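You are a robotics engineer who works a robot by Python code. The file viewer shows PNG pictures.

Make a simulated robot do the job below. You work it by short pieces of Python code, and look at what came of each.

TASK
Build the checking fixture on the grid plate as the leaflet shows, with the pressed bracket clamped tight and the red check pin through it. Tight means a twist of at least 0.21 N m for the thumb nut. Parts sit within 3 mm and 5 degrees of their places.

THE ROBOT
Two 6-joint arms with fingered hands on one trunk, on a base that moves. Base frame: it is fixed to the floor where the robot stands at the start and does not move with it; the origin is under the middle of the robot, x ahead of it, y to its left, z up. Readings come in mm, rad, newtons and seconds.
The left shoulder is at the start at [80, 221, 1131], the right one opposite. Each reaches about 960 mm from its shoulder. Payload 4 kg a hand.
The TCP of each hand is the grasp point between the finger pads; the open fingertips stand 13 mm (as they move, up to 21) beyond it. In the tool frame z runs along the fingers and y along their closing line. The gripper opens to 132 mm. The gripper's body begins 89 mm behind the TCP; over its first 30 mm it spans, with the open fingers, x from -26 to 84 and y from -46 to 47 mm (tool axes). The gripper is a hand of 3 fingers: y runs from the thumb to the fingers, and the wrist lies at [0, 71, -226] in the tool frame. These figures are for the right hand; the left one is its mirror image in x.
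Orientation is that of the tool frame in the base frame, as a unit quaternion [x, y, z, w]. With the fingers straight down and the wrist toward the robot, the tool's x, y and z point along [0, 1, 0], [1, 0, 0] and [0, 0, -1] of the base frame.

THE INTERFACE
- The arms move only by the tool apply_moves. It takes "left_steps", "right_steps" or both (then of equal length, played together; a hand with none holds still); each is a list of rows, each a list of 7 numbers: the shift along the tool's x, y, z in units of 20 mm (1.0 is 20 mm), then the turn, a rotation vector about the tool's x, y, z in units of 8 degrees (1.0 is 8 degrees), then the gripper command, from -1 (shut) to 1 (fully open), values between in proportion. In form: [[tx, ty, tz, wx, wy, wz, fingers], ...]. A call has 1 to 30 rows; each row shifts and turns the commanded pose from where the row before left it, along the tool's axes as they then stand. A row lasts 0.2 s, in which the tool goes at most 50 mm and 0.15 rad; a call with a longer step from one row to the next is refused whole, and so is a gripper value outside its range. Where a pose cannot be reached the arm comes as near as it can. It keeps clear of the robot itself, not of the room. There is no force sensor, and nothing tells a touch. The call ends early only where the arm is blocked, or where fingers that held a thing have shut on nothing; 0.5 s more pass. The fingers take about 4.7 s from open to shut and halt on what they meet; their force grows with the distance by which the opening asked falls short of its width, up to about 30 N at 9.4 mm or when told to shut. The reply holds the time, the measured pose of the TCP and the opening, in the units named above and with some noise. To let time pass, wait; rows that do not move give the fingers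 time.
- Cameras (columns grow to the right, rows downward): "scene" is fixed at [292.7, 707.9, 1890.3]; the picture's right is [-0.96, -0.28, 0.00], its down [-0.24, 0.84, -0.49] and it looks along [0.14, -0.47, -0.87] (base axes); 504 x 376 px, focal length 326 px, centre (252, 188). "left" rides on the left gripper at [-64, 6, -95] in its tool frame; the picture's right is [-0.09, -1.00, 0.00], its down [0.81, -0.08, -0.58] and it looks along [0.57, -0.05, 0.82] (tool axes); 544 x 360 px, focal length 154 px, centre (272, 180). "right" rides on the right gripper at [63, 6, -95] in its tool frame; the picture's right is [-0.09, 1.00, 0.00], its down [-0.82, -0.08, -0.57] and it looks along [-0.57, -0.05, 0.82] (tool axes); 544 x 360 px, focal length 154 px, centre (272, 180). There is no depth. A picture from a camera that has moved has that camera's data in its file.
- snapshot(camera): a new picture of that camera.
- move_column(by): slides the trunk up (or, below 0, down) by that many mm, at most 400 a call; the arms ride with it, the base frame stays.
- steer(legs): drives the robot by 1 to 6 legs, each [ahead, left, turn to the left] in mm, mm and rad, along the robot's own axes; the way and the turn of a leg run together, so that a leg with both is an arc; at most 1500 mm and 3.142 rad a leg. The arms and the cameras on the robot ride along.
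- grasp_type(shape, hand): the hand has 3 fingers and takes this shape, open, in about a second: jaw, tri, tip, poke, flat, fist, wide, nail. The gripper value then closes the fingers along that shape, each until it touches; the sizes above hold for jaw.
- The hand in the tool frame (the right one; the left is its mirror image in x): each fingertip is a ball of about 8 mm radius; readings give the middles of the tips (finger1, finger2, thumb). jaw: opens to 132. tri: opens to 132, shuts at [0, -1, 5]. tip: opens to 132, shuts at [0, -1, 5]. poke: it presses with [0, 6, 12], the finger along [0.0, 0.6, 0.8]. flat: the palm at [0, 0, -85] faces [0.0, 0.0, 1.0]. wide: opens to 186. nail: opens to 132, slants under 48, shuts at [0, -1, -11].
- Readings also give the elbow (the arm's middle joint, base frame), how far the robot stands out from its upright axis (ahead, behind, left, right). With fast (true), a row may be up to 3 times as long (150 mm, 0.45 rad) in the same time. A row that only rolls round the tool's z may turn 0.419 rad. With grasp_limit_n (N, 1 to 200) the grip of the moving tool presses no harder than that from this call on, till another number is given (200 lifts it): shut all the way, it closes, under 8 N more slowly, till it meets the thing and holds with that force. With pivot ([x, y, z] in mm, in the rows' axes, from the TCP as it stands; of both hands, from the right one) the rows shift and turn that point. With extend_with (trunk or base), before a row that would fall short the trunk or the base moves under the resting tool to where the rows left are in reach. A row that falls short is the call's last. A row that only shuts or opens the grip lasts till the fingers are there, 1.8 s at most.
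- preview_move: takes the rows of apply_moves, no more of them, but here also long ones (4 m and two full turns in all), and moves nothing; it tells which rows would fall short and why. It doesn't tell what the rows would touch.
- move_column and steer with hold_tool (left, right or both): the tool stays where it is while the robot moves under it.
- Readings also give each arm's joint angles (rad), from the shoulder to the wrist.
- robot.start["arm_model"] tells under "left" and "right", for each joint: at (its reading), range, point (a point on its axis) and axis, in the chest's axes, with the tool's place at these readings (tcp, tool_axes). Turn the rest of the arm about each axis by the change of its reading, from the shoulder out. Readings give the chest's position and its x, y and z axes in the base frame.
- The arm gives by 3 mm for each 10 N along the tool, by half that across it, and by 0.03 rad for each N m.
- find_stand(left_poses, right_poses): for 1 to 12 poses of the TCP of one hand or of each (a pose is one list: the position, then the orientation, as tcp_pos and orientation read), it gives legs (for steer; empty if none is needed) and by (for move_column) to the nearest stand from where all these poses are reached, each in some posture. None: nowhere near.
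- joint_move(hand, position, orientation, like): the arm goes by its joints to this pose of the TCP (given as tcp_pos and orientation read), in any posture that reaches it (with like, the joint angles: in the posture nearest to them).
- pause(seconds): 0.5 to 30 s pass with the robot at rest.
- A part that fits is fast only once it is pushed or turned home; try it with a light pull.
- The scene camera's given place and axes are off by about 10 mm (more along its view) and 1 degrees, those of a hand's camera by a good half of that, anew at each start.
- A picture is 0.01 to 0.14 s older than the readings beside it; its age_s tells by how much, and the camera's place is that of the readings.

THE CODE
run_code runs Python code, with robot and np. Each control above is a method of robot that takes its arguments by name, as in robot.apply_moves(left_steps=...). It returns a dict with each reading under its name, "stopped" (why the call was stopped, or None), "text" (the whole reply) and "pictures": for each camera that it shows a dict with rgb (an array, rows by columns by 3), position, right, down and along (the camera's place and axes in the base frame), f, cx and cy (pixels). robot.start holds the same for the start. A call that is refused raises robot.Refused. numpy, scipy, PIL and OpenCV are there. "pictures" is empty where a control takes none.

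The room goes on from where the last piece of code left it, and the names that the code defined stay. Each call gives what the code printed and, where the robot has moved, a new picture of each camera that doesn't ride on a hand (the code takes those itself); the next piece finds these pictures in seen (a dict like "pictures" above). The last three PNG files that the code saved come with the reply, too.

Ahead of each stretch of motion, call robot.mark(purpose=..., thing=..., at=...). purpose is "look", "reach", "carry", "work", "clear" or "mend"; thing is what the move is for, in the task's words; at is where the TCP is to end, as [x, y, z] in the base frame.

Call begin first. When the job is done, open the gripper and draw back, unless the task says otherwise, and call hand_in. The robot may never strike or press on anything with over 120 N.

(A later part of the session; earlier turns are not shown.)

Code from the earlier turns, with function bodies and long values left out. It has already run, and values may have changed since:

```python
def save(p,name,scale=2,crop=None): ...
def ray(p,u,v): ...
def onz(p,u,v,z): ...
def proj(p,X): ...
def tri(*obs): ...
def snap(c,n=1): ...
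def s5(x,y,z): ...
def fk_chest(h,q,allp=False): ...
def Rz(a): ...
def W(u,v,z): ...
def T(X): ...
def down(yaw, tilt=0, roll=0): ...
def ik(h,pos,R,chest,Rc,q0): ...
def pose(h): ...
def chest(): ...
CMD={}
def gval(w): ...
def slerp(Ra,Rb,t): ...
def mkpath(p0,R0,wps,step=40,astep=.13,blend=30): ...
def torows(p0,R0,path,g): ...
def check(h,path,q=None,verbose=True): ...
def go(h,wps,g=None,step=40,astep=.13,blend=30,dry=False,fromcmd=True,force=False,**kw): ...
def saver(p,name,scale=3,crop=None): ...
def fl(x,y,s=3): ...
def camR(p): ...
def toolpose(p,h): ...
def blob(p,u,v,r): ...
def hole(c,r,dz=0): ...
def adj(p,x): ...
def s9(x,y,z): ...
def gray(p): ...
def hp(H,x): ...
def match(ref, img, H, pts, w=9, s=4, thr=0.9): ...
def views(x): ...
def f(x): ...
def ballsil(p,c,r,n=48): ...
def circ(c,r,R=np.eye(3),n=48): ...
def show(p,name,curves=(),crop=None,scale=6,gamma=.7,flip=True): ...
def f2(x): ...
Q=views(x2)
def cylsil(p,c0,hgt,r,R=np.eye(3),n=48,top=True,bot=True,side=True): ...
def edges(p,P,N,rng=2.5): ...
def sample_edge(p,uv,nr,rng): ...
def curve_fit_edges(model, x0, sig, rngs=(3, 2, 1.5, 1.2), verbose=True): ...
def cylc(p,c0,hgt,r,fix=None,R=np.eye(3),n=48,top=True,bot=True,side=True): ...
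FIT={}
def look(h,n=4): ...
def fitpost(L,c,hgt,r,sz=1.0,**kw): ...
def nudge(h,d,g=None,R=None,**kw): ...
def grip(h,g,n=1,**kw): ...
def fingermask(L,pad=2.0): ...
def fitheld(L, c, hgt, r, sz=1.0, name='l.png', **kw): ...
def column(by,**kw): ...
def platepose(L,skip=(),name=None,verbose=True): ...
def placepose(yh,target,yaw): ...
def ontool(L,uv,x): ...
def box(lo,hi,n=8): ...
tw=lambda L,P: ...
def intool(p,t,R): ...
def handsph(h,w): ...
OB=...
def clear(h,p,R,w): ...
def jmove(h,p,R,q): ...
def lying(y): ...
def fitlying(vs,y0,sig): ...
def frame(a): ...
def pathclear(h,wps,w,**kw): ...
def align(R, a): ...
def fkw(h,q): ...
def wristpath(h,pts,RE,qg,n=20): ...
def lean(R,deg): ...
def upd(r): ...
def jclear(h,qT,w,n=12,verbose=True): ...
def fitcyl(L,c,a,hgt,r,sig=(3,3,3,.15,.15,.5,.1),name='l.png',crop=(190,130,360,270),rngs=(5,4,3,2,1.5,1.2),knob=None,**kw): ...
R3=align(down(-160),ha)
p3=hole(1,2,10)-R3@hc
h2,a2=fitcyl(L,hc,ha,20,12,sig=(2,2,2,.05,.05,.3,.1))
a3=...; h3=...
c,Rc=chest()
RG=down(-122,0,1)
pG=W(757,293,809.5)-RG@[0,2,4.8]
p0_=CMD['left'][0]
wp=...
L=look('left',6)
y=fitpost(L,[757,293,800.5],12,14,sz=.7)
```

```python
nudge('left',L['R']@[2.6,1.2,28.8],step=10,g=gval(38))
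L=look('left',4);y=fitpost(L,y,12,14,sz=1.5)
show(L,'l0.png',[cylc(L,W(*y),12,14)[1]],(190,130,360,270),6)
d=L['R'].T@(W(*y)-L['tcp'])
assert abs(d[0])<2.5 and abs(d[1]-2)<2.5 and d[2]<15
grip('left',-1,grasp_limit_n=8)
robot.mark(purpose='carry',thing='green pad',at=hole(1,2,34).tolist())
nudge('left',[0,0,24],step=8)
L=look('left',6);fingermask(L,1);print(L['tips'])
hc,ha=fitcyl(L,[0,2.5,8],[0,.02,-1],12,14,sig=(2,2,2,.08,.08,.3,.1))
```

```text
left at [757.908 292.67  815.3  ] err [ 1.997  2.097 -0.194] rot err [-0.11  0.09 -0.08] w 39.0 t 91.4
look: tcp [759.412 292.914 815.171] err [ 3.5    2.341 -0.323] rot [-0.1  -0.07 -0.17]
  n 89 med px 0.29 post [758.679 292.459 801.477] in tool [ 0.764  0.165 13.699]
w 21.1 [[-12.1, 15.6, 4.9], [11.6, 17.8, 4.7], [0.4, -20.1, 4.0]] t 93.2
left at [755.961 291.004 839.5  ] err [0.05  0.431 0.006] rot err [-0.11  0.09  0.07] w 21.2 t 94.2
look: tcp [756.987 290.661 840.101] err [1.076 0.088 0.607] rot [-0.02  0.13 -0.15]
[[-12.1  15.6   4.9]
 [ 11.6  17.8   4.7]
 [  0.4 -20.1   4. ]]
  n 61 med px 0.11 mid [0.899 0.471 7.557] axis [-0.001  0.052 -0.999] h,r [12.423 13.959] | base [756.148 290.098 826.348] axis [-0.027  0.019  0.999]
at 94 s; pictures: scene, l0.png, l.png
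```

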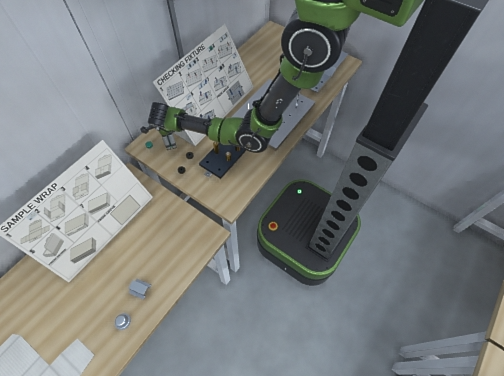

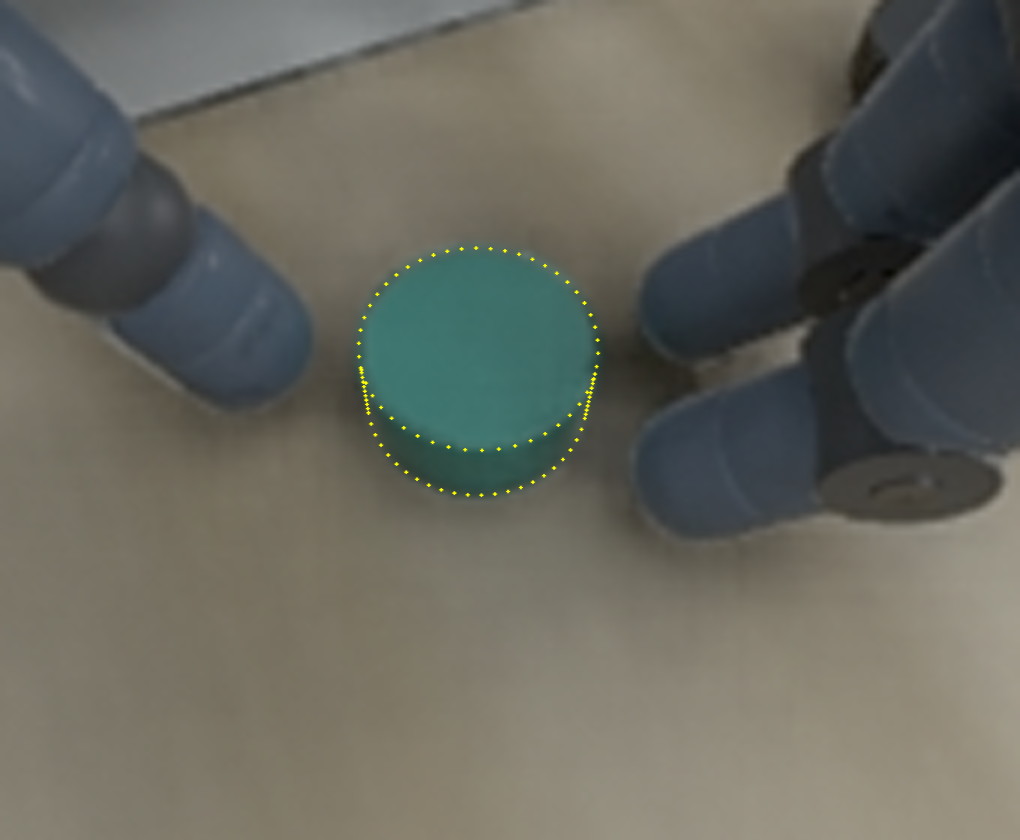

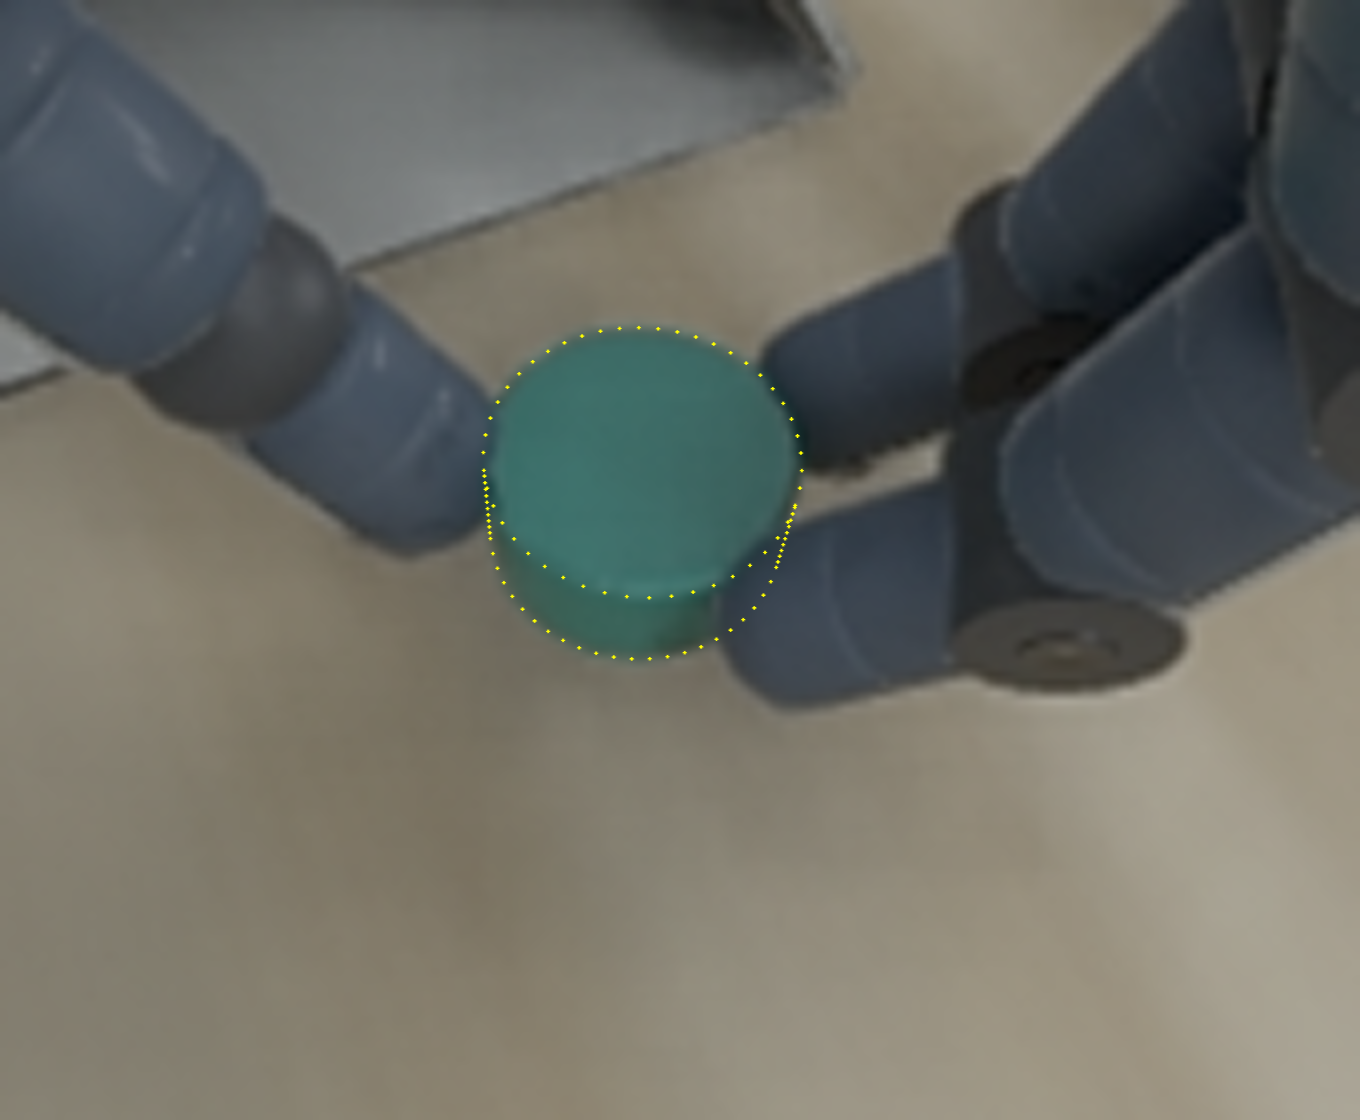

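```python
ha=np.array([0,.04,-1]);ha/=np.linalg.norm(ha)
R3=align(down(-160),ha);p3=hole(1,2,26)-R3@hc
wp=[(W(700,295,885),down(-124)),(W(615,220,922),down(-132)),(W(570,100,922),down(-146)),(p3+W(0,5,45),R3),(p3+W(-1,-.7,15),R3)]
print(pathclear('left',wp,21,blend=20))
r=go('left',wp,blend=20,step=25)
L=platepose(look('left',6),skip=[(4,1),(1,2)]);fingermask(L,1)
h2,a2=fitcyl(L,hc,ha,12,14,sig=(2,2,2,.08,.08,.3,.1));print(T(hole(1,2,20)))
```

```text
{'leaf': (21.2, 36), 'br1': (15.6, 12), 'red': (16.1, 0), 'bs': (7.6, 24)}
left at [553.789 -39.154 869.8  ] err [ 0.662 -1.508  1.687] rot err [-0.12  0.32  0.12] w 21.1 t 98.9
look: tcp [555.111 -39.889 867.885] err [ 1.984 -2.243 -0.228] rot [-0.17  0.07  0.11]
holes [(0, 2), (0, 3), (1, 0), (2, 0), (2, 1), (2, 3), (3, 0), (3, 3), (4, 3), (5, 2), (5, 3)] res 0.14 vis-read [-0.227  0.77   0.259] [ 0.043 -0.041 -0.102] tcp [554.883 -39.119 868.144]
  n 56 med px 0.13 mid [0.563 0.338 7.088] axis [ 0.003  0.019 -1.   ] h,r [12.451 13.972] | base [554.096 -38.615 854.851] axis [ 0.006 -0.02   1.   ]
[553.018 -36.528 839.582]
at 99 s; pictures: scene, l.png
```

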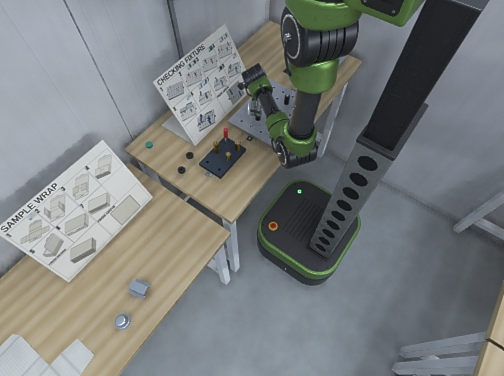

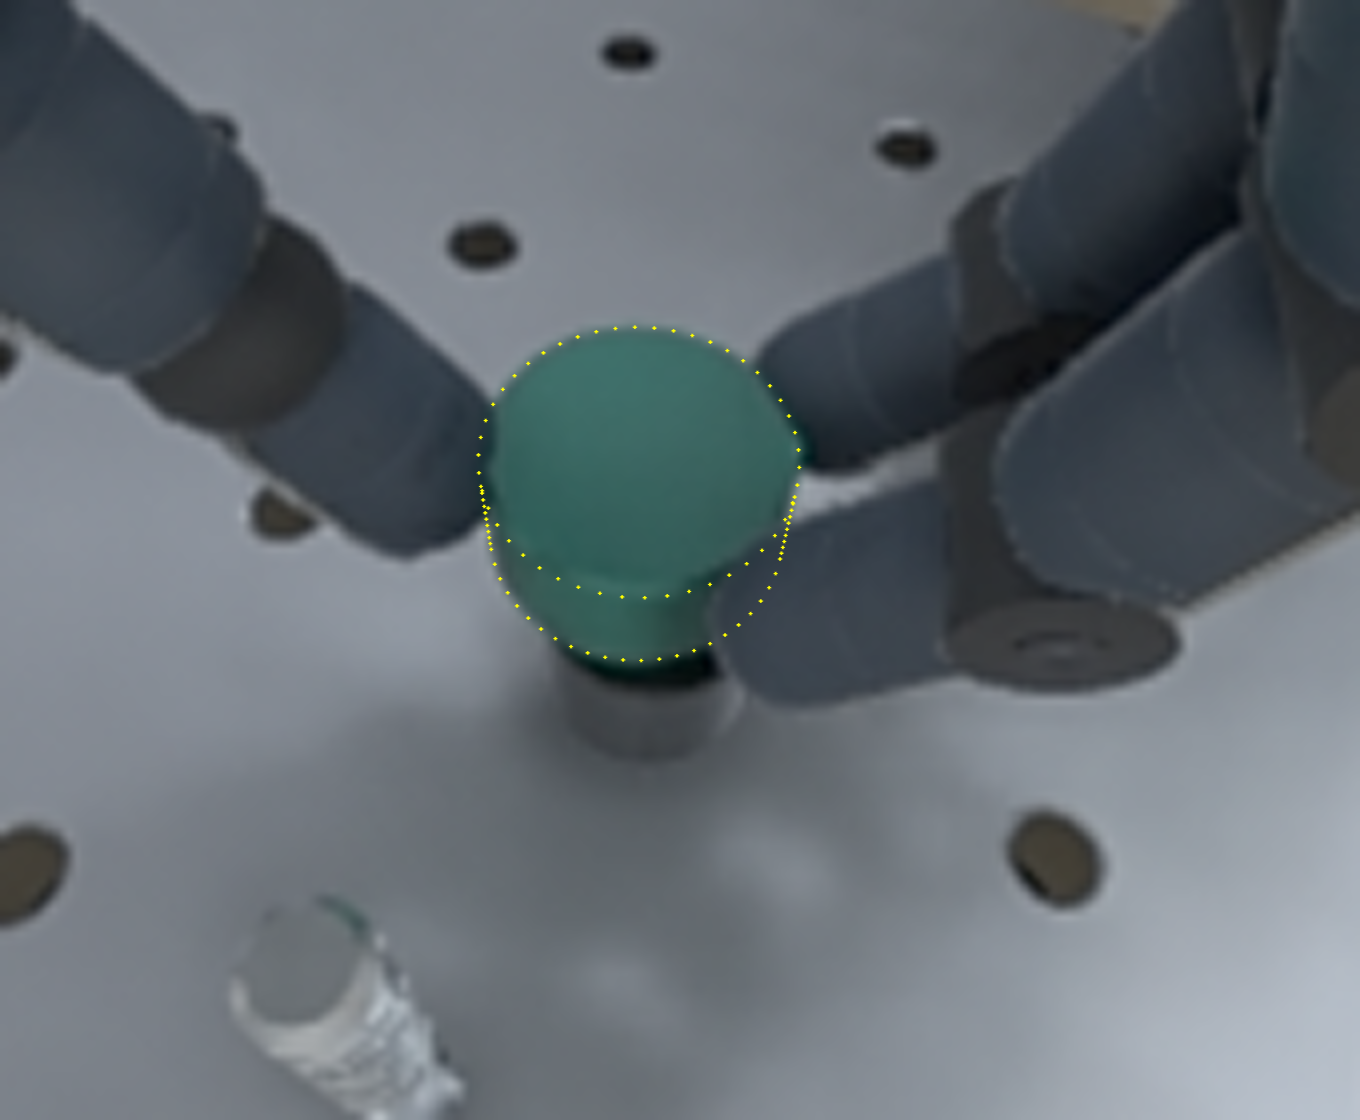

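```python
SK=[(4,1),(1,2)]
def padlook(hc,ha,name='l.png',hgt=12,r=14):
    L=platepose(look('left',4),skip=SK,verbose=False);fingermask(L,1)
    h2,a2=fitcyl(L,hc,ha,hgt,r,sig=(2,2,2,.08,.08,.3,.1),name=name);print('   tcp',T(L['tcp']))
    return L,h2,a2,L['tcp']+L['R']@(h2-a2*hgt/2)
nudge('left',W(-1.3,1.7,-4.5))
L,h2,a2,b=padlook(hc,ha,'l0.png')
d=hole(1,2,20)+W(-.1,-.3,0)-b;print(T(d))
if np.linalg.norm(d[:2])<1.6:
    go('left',[(CMD['left'][0]+[d[0],d[1],-1],R3),(CMD['left'][0]+d+[0,0,-1.5],R3)],step=3,blend=0)
    L,h2,a2,b=padlook(hc,ha)
```

```text
left at [553.362 -38.565 862.7  ] err [ 1.535 -2.619 -0.913] rot err [-0.12  0.32  0.12] w 21.1 t 99.6
look: tcp [553.    -36.563 863.977] err [ 1.173 -0.617  0.363] rot [-0.15  0.17 -0.03]
  n 59 med px 0.18 mid [0.522 0.316 7.063] axis [ 0.006  0.015 -1.   ] h,r [12.521 13.968] | base [552.446 -36.719 849.597] axis [ 0.006 -0.024  1.   ]
   tcp [553.191 -37.235 862.9  ]
[  0.471  -0.103 -10.276]
left at [554.652 -38.308 854.5  ] err [ 2.354 -2.259  2.663] rot err [-0.12  0.32  0.12] w 21.1 t 100.7
look: tcp [553.909 -35.551 853.879] err [1.611 0.499 2.042] rot [-0.15 -0.02  0.03]
  n 58 med px 0.1 mid [0.561 0.261 6.465] axis [ 0.011  0.024 -1.   ] h,r [12.518 13.978] | base [552.769 -36.424 840.532] axis [-0.004 -0.016  1.   ]
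   tcp [553.447 -36.804 853.24 ]
at 101 s; pictures: scene, l0.png, l.png
```

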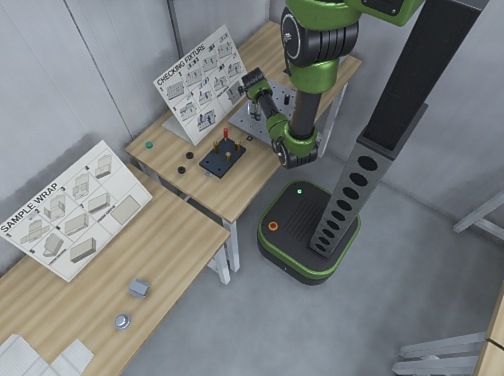

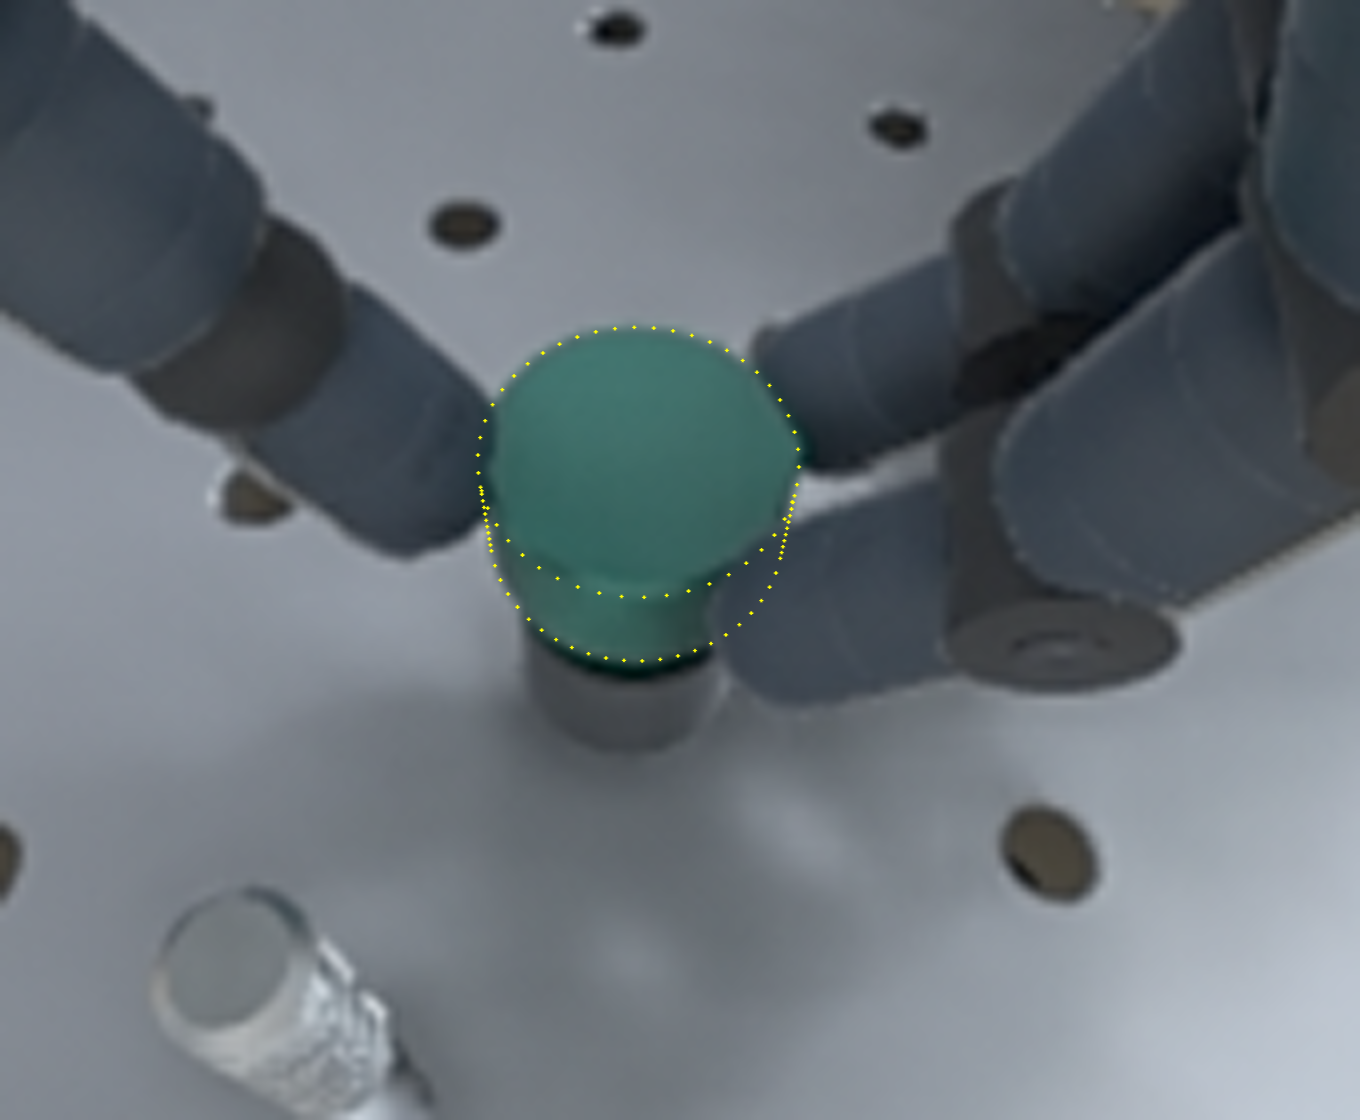

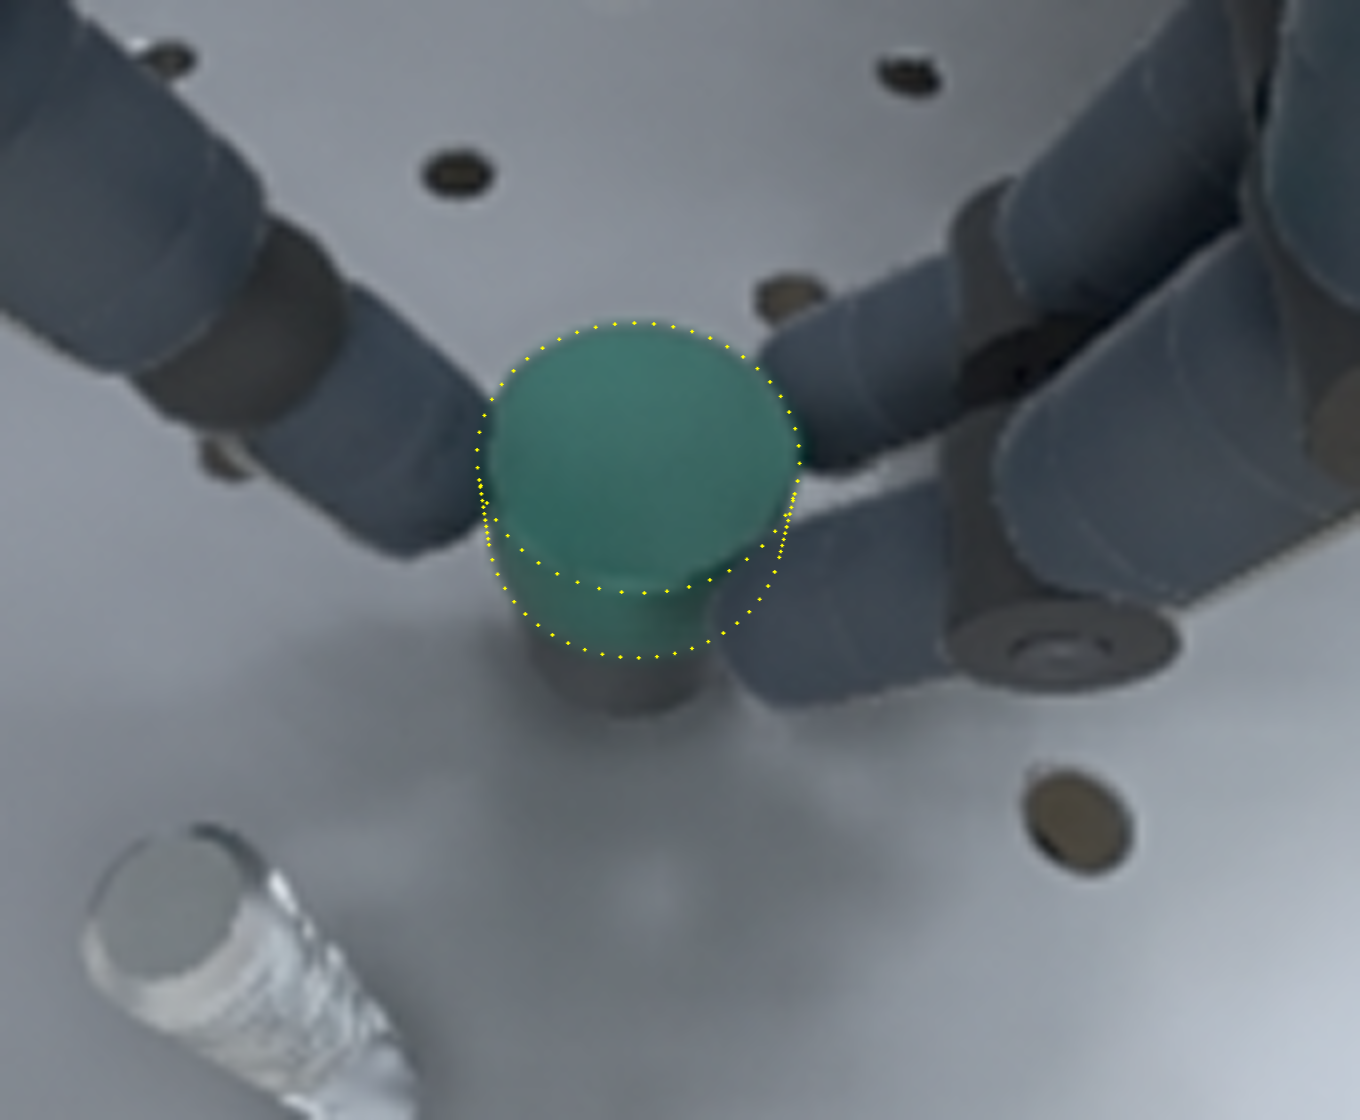

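```python
robot.mark(purpose='work',thing='green pad',at=p3.tolist())
nudge('left',[0,0,-3],step=1.5,grasp_limit_n=14)
L,h2,a2,b=padlook(h2,a2,'l0.png')
robot.mark(purpose='clear',thing='green pad',at=(p3+[0,0,45]).tolist())
nudge('left',[0,0,2.5],g=gval(40));grip('left',gval(40))
L,h2,a2,b=padlook(h2,a2)
```

```text
left at [554.532 -37.394 852.4  ] err [ 2.234 -1.344  3.563] rot err [-0.14  0.06  0.23] w 21.0 t 101.3
look: tcp [553.927 -36.109 853.429] err [ 1.629 -0.059  4.592] rot [-0.16  0.03  0.06]
  n 56 med px 0.11 mid [0.746 0.476 5.412] axis [ 0.006  0.033 -0.999] h,r [12.568 13.969] | base [552.634 -36.611 840.387] axis [-0.004 -0.006  1.   ]
   tcp [553.546 -37.029 852.06 ]
left at [553.139 -36.198 850.5  ] err [ 0.841 -0.149 -0.837] rot err [-0.12  0.32  0.12] w 37.6 t 102.2
w 40.9 [[-11.9, 27.6, 5.7], [12.2, 27.7, 5.1], [0.0, -30.6, 3.4]] t 102.6
look: tcp [552.407 -36.853 851.119] err [ 0.109 -0.804 -0.218] rot [-0.18  0.2   0.09]
  n 88 med px 0.1 mid [ 0.031 -0.836  3.978] axis [-0.001  0.042 -0.999] h,r [12.813 13.972] | base [552.449 -36.68  839.863] axis [0.003 0.004 1.   ]
   tcp [552.276 -36.004 850.277]
at 103 s; pictures: scene, l0.png, l.png
```

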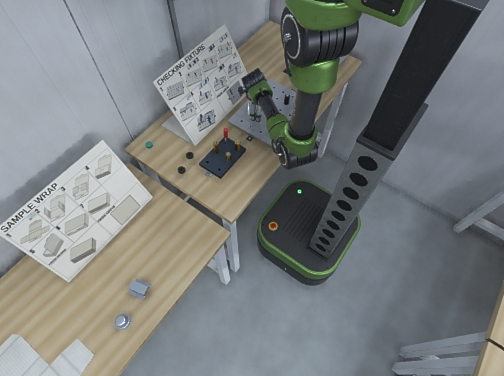

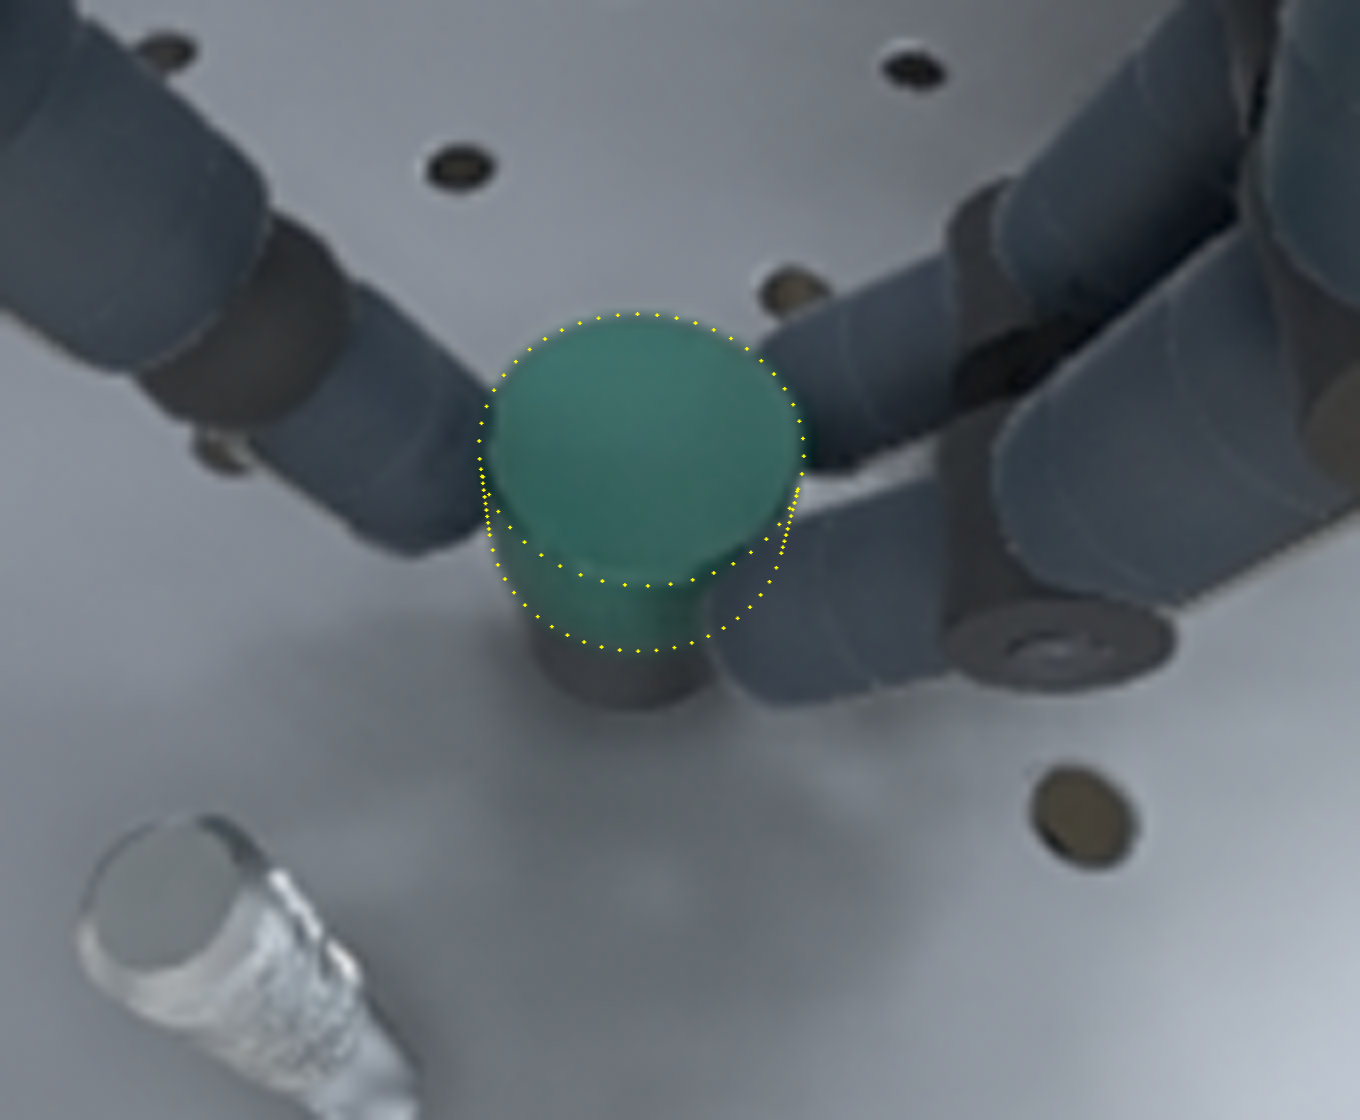

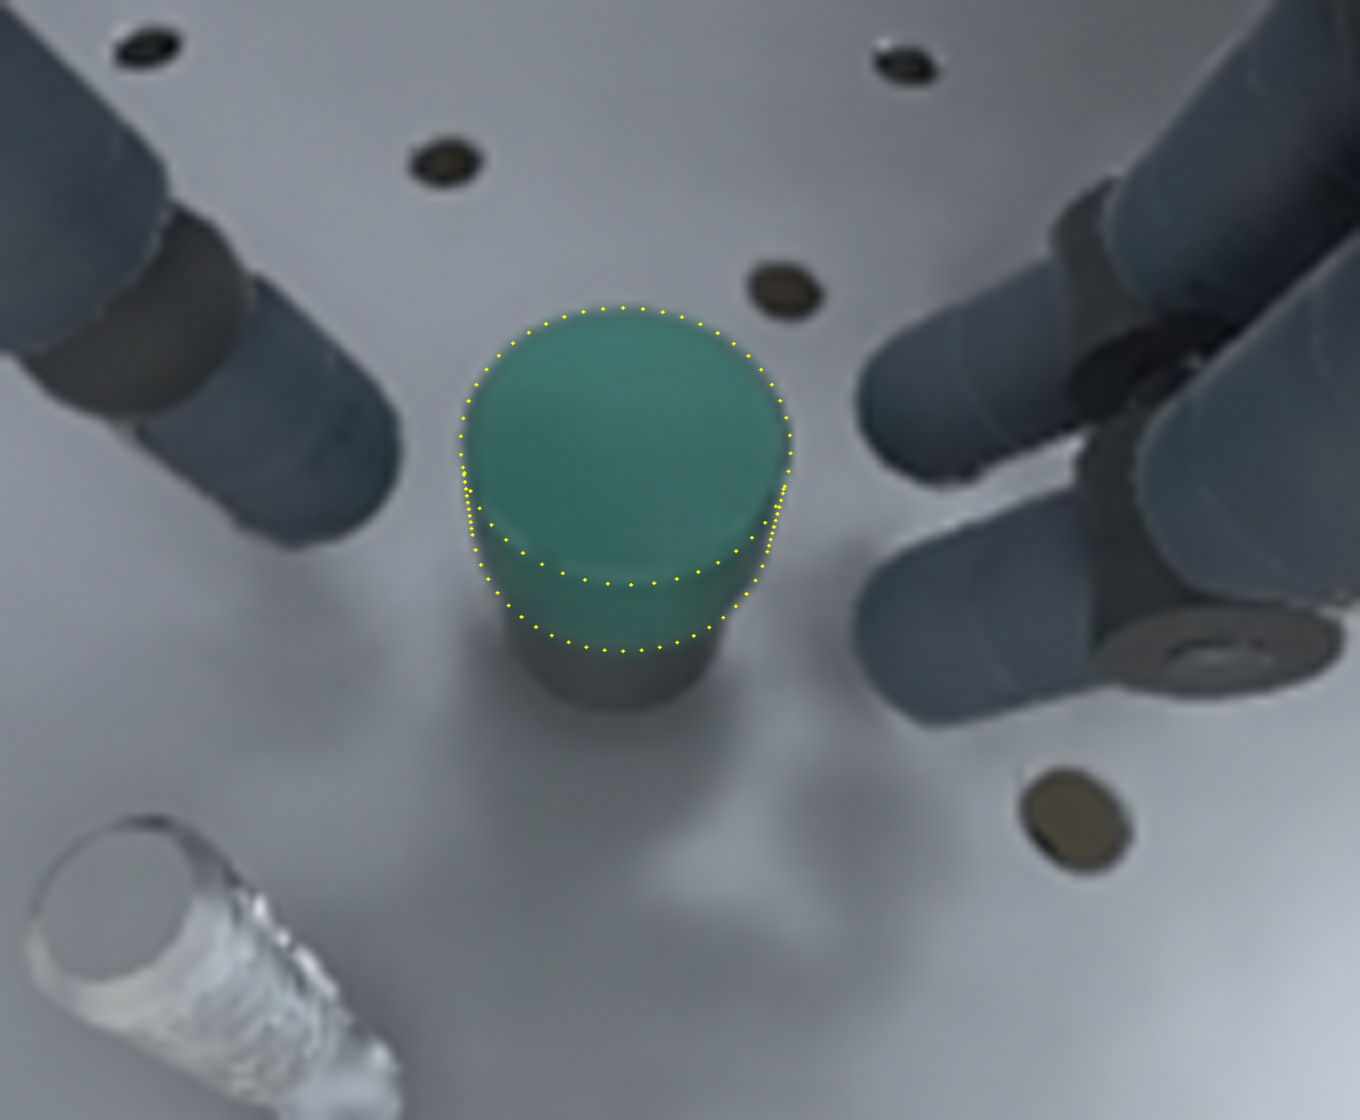

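```python
OB['bs']=(*T(hole(1,2))[:2],853,14)
RG=down(-112,0,1);pG=W(841,337,809.5)-RG@[0,1.5,4.8]
p0_=CMD['left'][0]
wp=[(p0_+W(0,0,35),R3),(W(570,70,928),down(-148)),(W(615,215,928),down(-130)),(W(720,315,890),down(-118)),(pG+W(-2,0,30),RG)]
print(pathclear('left',wp,42,blend=22))
robot.mark(purpose='reach',thing='second green pad',at=pG.tolist())
r=go('left',wp,blend=22)
L=look('left',6)
y=fitpost(L,[841,337,800.5],12.5,14,sz=1)
show(L,'l.png',[cylc(L,W(*y),12.5,14)[1]],(150,100,400,290),4)
```

```text
{'plate': (24.3, 24), 'bs': (5.8, 24), 's1': (20.7, 25), 'red': (22.1, 0), 'br1': (21.6, 12)}
left at [840.196 334.114 838.8  ] err [-0.272 -2.293 -5.473] rot err [-0.03  0.04  0.01] w 40.9 t 106.2
look: tcp [839.954 334.845 839.678] err [-0.514 -1.561 -4.595] rot [ 0.15  0.08 -0.05]
  n 88 med px 0.23 post [840.41  335.103 800.319] in tool [-0.334 -1.099 39.346]
at 106 s; pictures: scene, l.png
```

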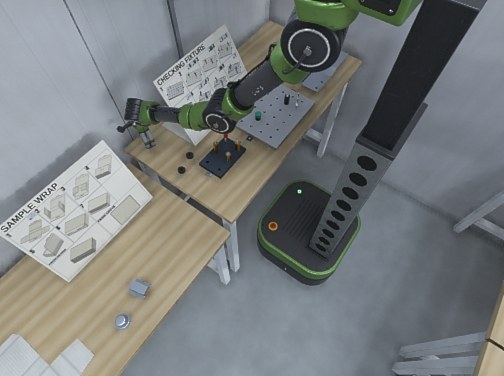

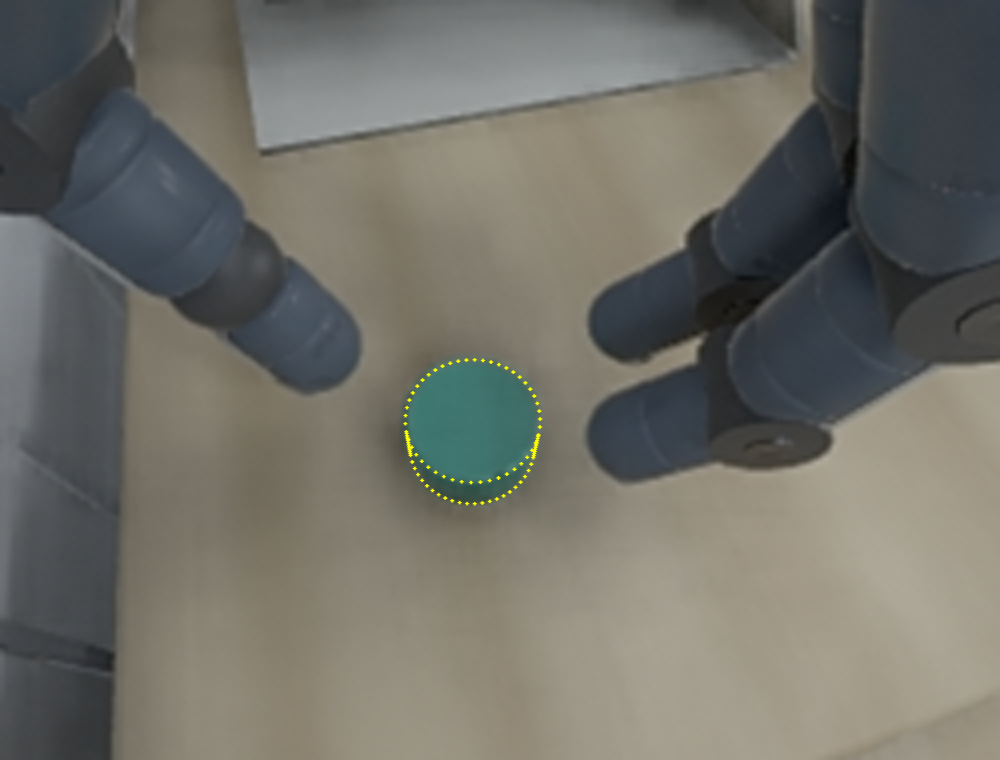

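```python
nudge('left',L['R']@[-.5,-2.2,26.2],step=10,g=gval(38))
L=look('left',4);y=fitpost(L,y,12.5,14,sz=1.5)
d=L['R'].T@(W(*y)-L['tcp'])
assert abs(d[0])<2.5 and abs(d[1]-1.5)<2.5 and d[2]<15
grip('left',-1,grasp_limit_n=8)
robot.mark(purpose='carry',thing='second green pad',at=hole(4,1,58).tolist())
nudge('left',[0,0,24],step=8)
L=look('left',6);fingermask(L,1);print(L['tips'])
hc,ha=fitcyl(L,[0,1,7.5],[0,.03,-1],12.5,14,sig=(2,2,2,.08,.08,.3,.1))
```

```text
left at [841.486 335.541 817.1  ] err [-0.75  -0.744 -0.936] rot err [-0.03  0.04  0.01] w 39.1 t 108.2
look: tcp [841.725 336.468 818.396] err [-0.511  0.183  0.36 ] rot [ 0.05  0.1  -0.14]
  n 92 med px 0.18 post [841.718 336.31  801.984] in tool [ 0.15  -0.371 16.407]
Traceback (most recent call last):
  File "code66", line 5, in <module>
    assert abs(d[0])<2.5 and abs(d[1]-1.5)<2.5 and d[2]<15
           ^^^^^^^^^^^^^^^^^^^^^^^^^^^^^^^^^^^^^^^^^^^^^^^
AssertionError
at 108 s; pictures: scene
```

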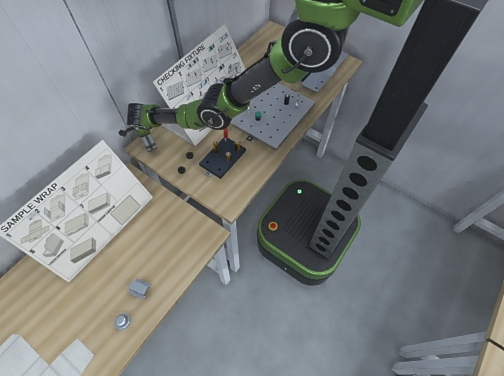

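```python
nudge('left',L['R']@[0,-1,3.4])
L=look('left',4);y=fitpost(L,y,12.5,14,sz=1.5)
d=L['R'].T@(W(*y)-L['tcp'])
assert abs(d[0])<2.5 and abs(d[1]-1.5)<2.5 and d[2]<15
grip('left',-1,grasp_limit_n=8)
robot.mark(purpose='carry',thing='second green pad',at=hole(4,1,58).tolist())
nudge('left',[0,0,24],step=8)
L=look('left',6);fingermask(L,1);print(L['tips'])
hc,ha=fitcyl(L,[0,1,7.5],[0,.03,-1],12.5,14,sig=(2,2,2,.08,.08,.3,.1))
```

```text
left at [842.247 335.498 815.4  ] err [-0.855 -0.435  0.783] rot err [-0.03  0.04  0.01] w 39.1 t 108.8
look: tcp [843.852 335.653 815.243] err [ 0.751 -0.28   0.626] rot [ 0.07  0.02 -0.17]
  n 92 med px 0.2 post [842.454 336.087 800.427] in tool [ 0.14   1.188 14.84 ]
w 22.1 [[-12.6, 18.5, 4.5], [12.6, 19.6, 5.1], [-0.6, -17.8, 3.0]] t 110.2
left at [841.017 334.199 839.9  ] err [-2.084 -1.734  1.283] rot err [ 0.05 -0.04  0.01] w 21.8 t 111.5
look: tcp [841.717 335.235 838.854] err [-1.384 -0.698  0.237] rot [ 0.06  0.03 -0.08]
[[-12.6  18.5   4.5]
 [ 12.6  19.6   5.1]
 [ -0.6 -17.8   3. ]]
  n 60 med px 0.15 mid [-0.19   2.134  8.522] axis [ 0.01   0.059 -0.998] h,r [12.864 13.95 ] | base [839.936 336.245 823.947] axis [-0.042  0.005  0.999]
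at 112 s; pictures: scene, l.png
```

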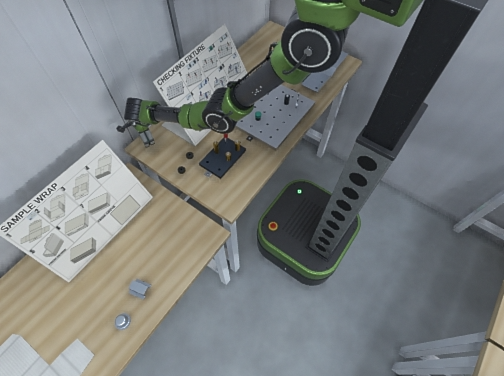

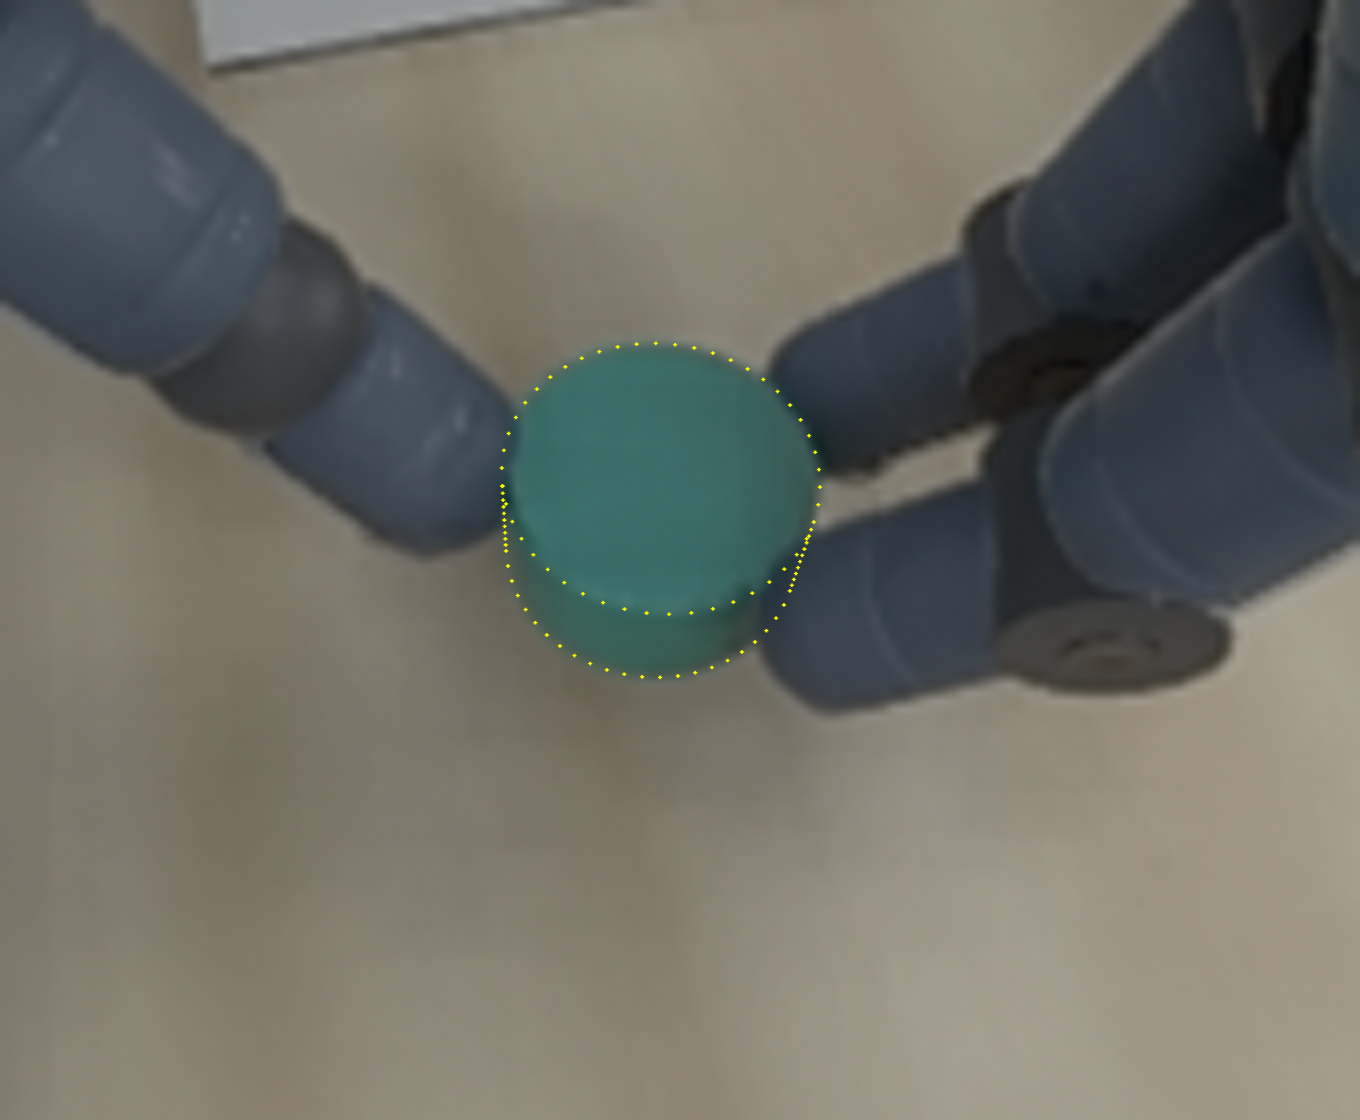

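```python
ha=np.array([0,.04,-1]);ha/=np.linalg.norm(ha)
R3=align(down(-182),ha);p3=hole(4,1,50.3)-R3@hc
wp=[(W(720,315,885),down(-118)),(W(615,220,922),down(-132)),(W(560,60,924),down(-152)),(p3+W(0,15,42),R3),(p3+W(-1,0,14),R3)]
print(pathclear('left',wp,22,blend=15))
r=go('left',wp,blend=15,step=25)
L,h2,a2,b=padlook(hc,ha,hgt=12.5);print(T(hole(4,1,44)-b))
```

```text
{'br1': (16.1, 12), 'red': (17.1, 0), 'bt': (8.7, 24)}
left at [ 501.907 -193.082  894.3  ] err [-1.355 -3.591  1.989] rot err [-0.05 -0.14 -0.04] w 21.7 t 117.9
look: tcp [ 503.225 -192.384  894.453] err [-0.036 -2.892  2.142] rot [-0.02 -0.08 -0.15]
  n 65 med px 0.2 mid [0.114 2.096 9.266] axis [ 0.087  0.076 -0.993] h,r [13.821 13.914] | base [ 503.426 -190.585  876.783] axis [-0.088  0.042  0.995]
   tcp [ 502.828 -192.739  892.843]
[  1.17    3.531 -13.858]
at 118 s; pictures: scene, l.png
```

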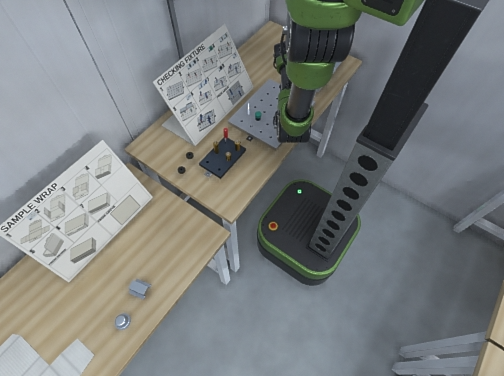

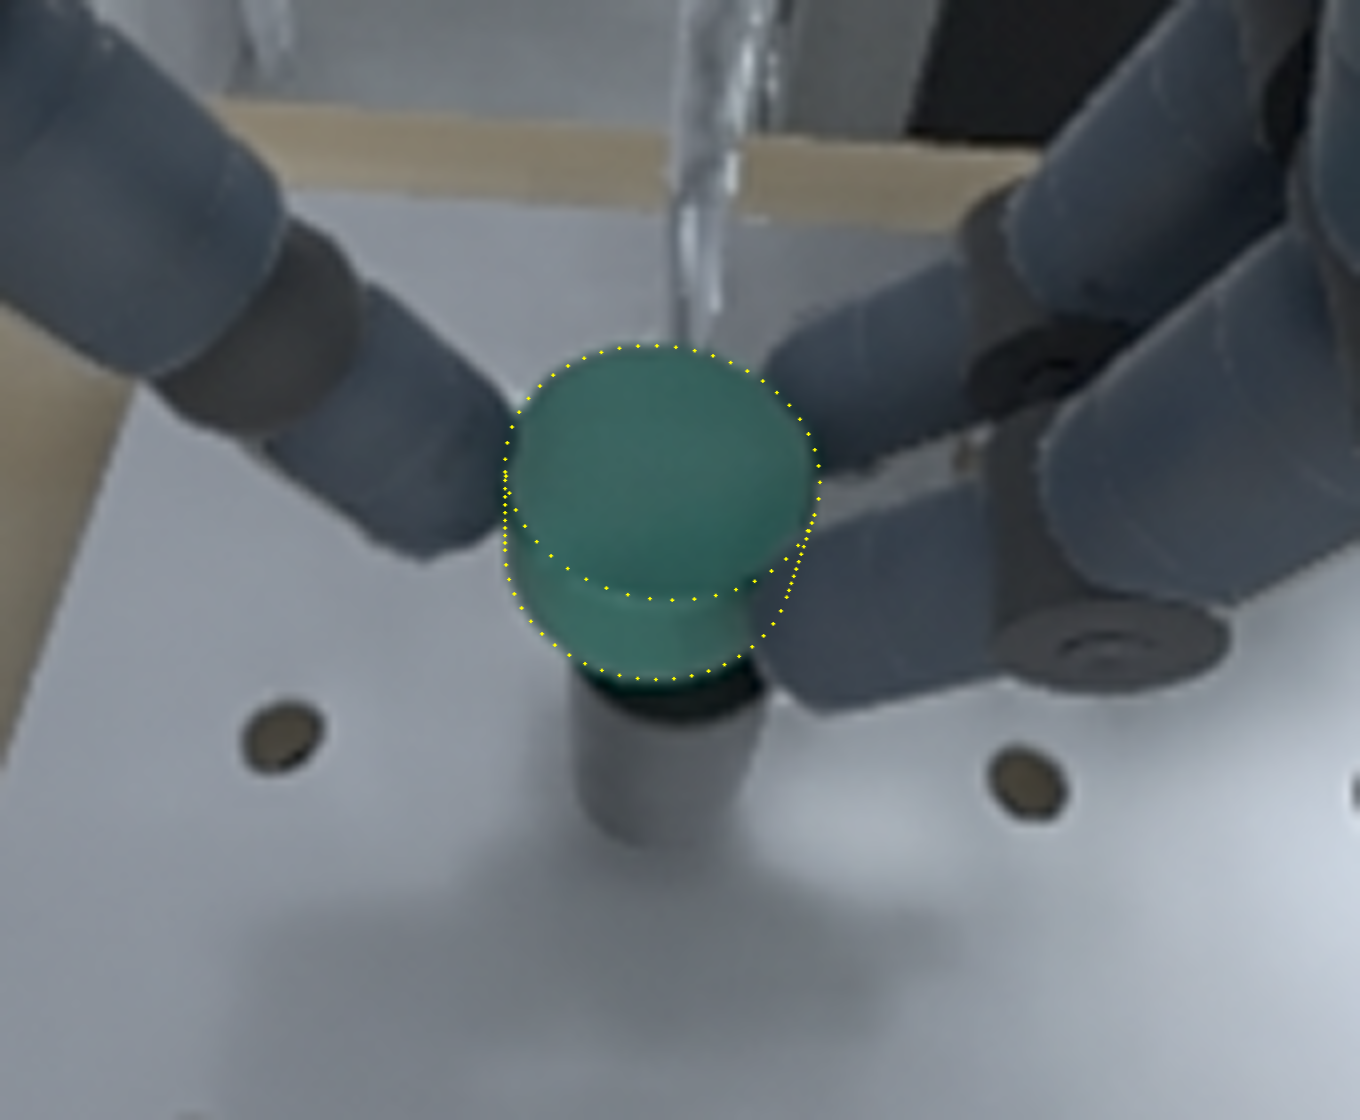

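```python
def padlook(hc,ha,name='l.png',hgt=12.6,r=14,ts=.025):
    L=platepose(look('left',4),skip=SK,verbose=False);fingermask(L,1)
    h2,a2=fitcyl(L,hc,ha,hgt,r,sig=(2,2,2,ts,ts,.15,.1),name=name,crop=(210,150,340,250));print('   tcp',T(L['tcp']))
    return L,h2,a2,L['tcp']+L['R']@(h2-a2*hgt/2)
nudge('left',W(1.4,3.2,-4.5))
L,h2,a2,b=padlook(hc,ha,'l0.png')
d=hole(4,1,44)+W(0,-.3,0)-b;print(T(d))
if np.linalg.norm(d[:2])<1.6:
    go('left',[(CMD['left'][0]+[d[0],d[1],-1],R3),(CMD['left'][0]+d+[0,0,-2],R3)],step=3,blend=0)
    L,h2,a2,b=padlook(hc,ha)
```

```text
left at [ 504.306 -188.271  888.2  ] err [-0.356 -1.98   0.389] rot err [ 0.16  0.01 -0.15] w 21.7 t 119.4
look: tcp [ 505.607 -188.986  887.232] err [ 0.945 -2.695 -0.58 ] rot [ 0.1  -0.09 -0.15]
  n 55 med px 0.17 mid [-0.427  1.985  8.273] axis [ 0.024  0.047 -0.999] h,r [12.728 13.957] | base [ 505.631 -185.971  872.254] axis [-0.026  0.006  1.   ]
   tcp [ 504.943 -188.238  886.799]
[-1.092 -1.355 -8.736]
at 119 s; pictures: scene, l0.png
```

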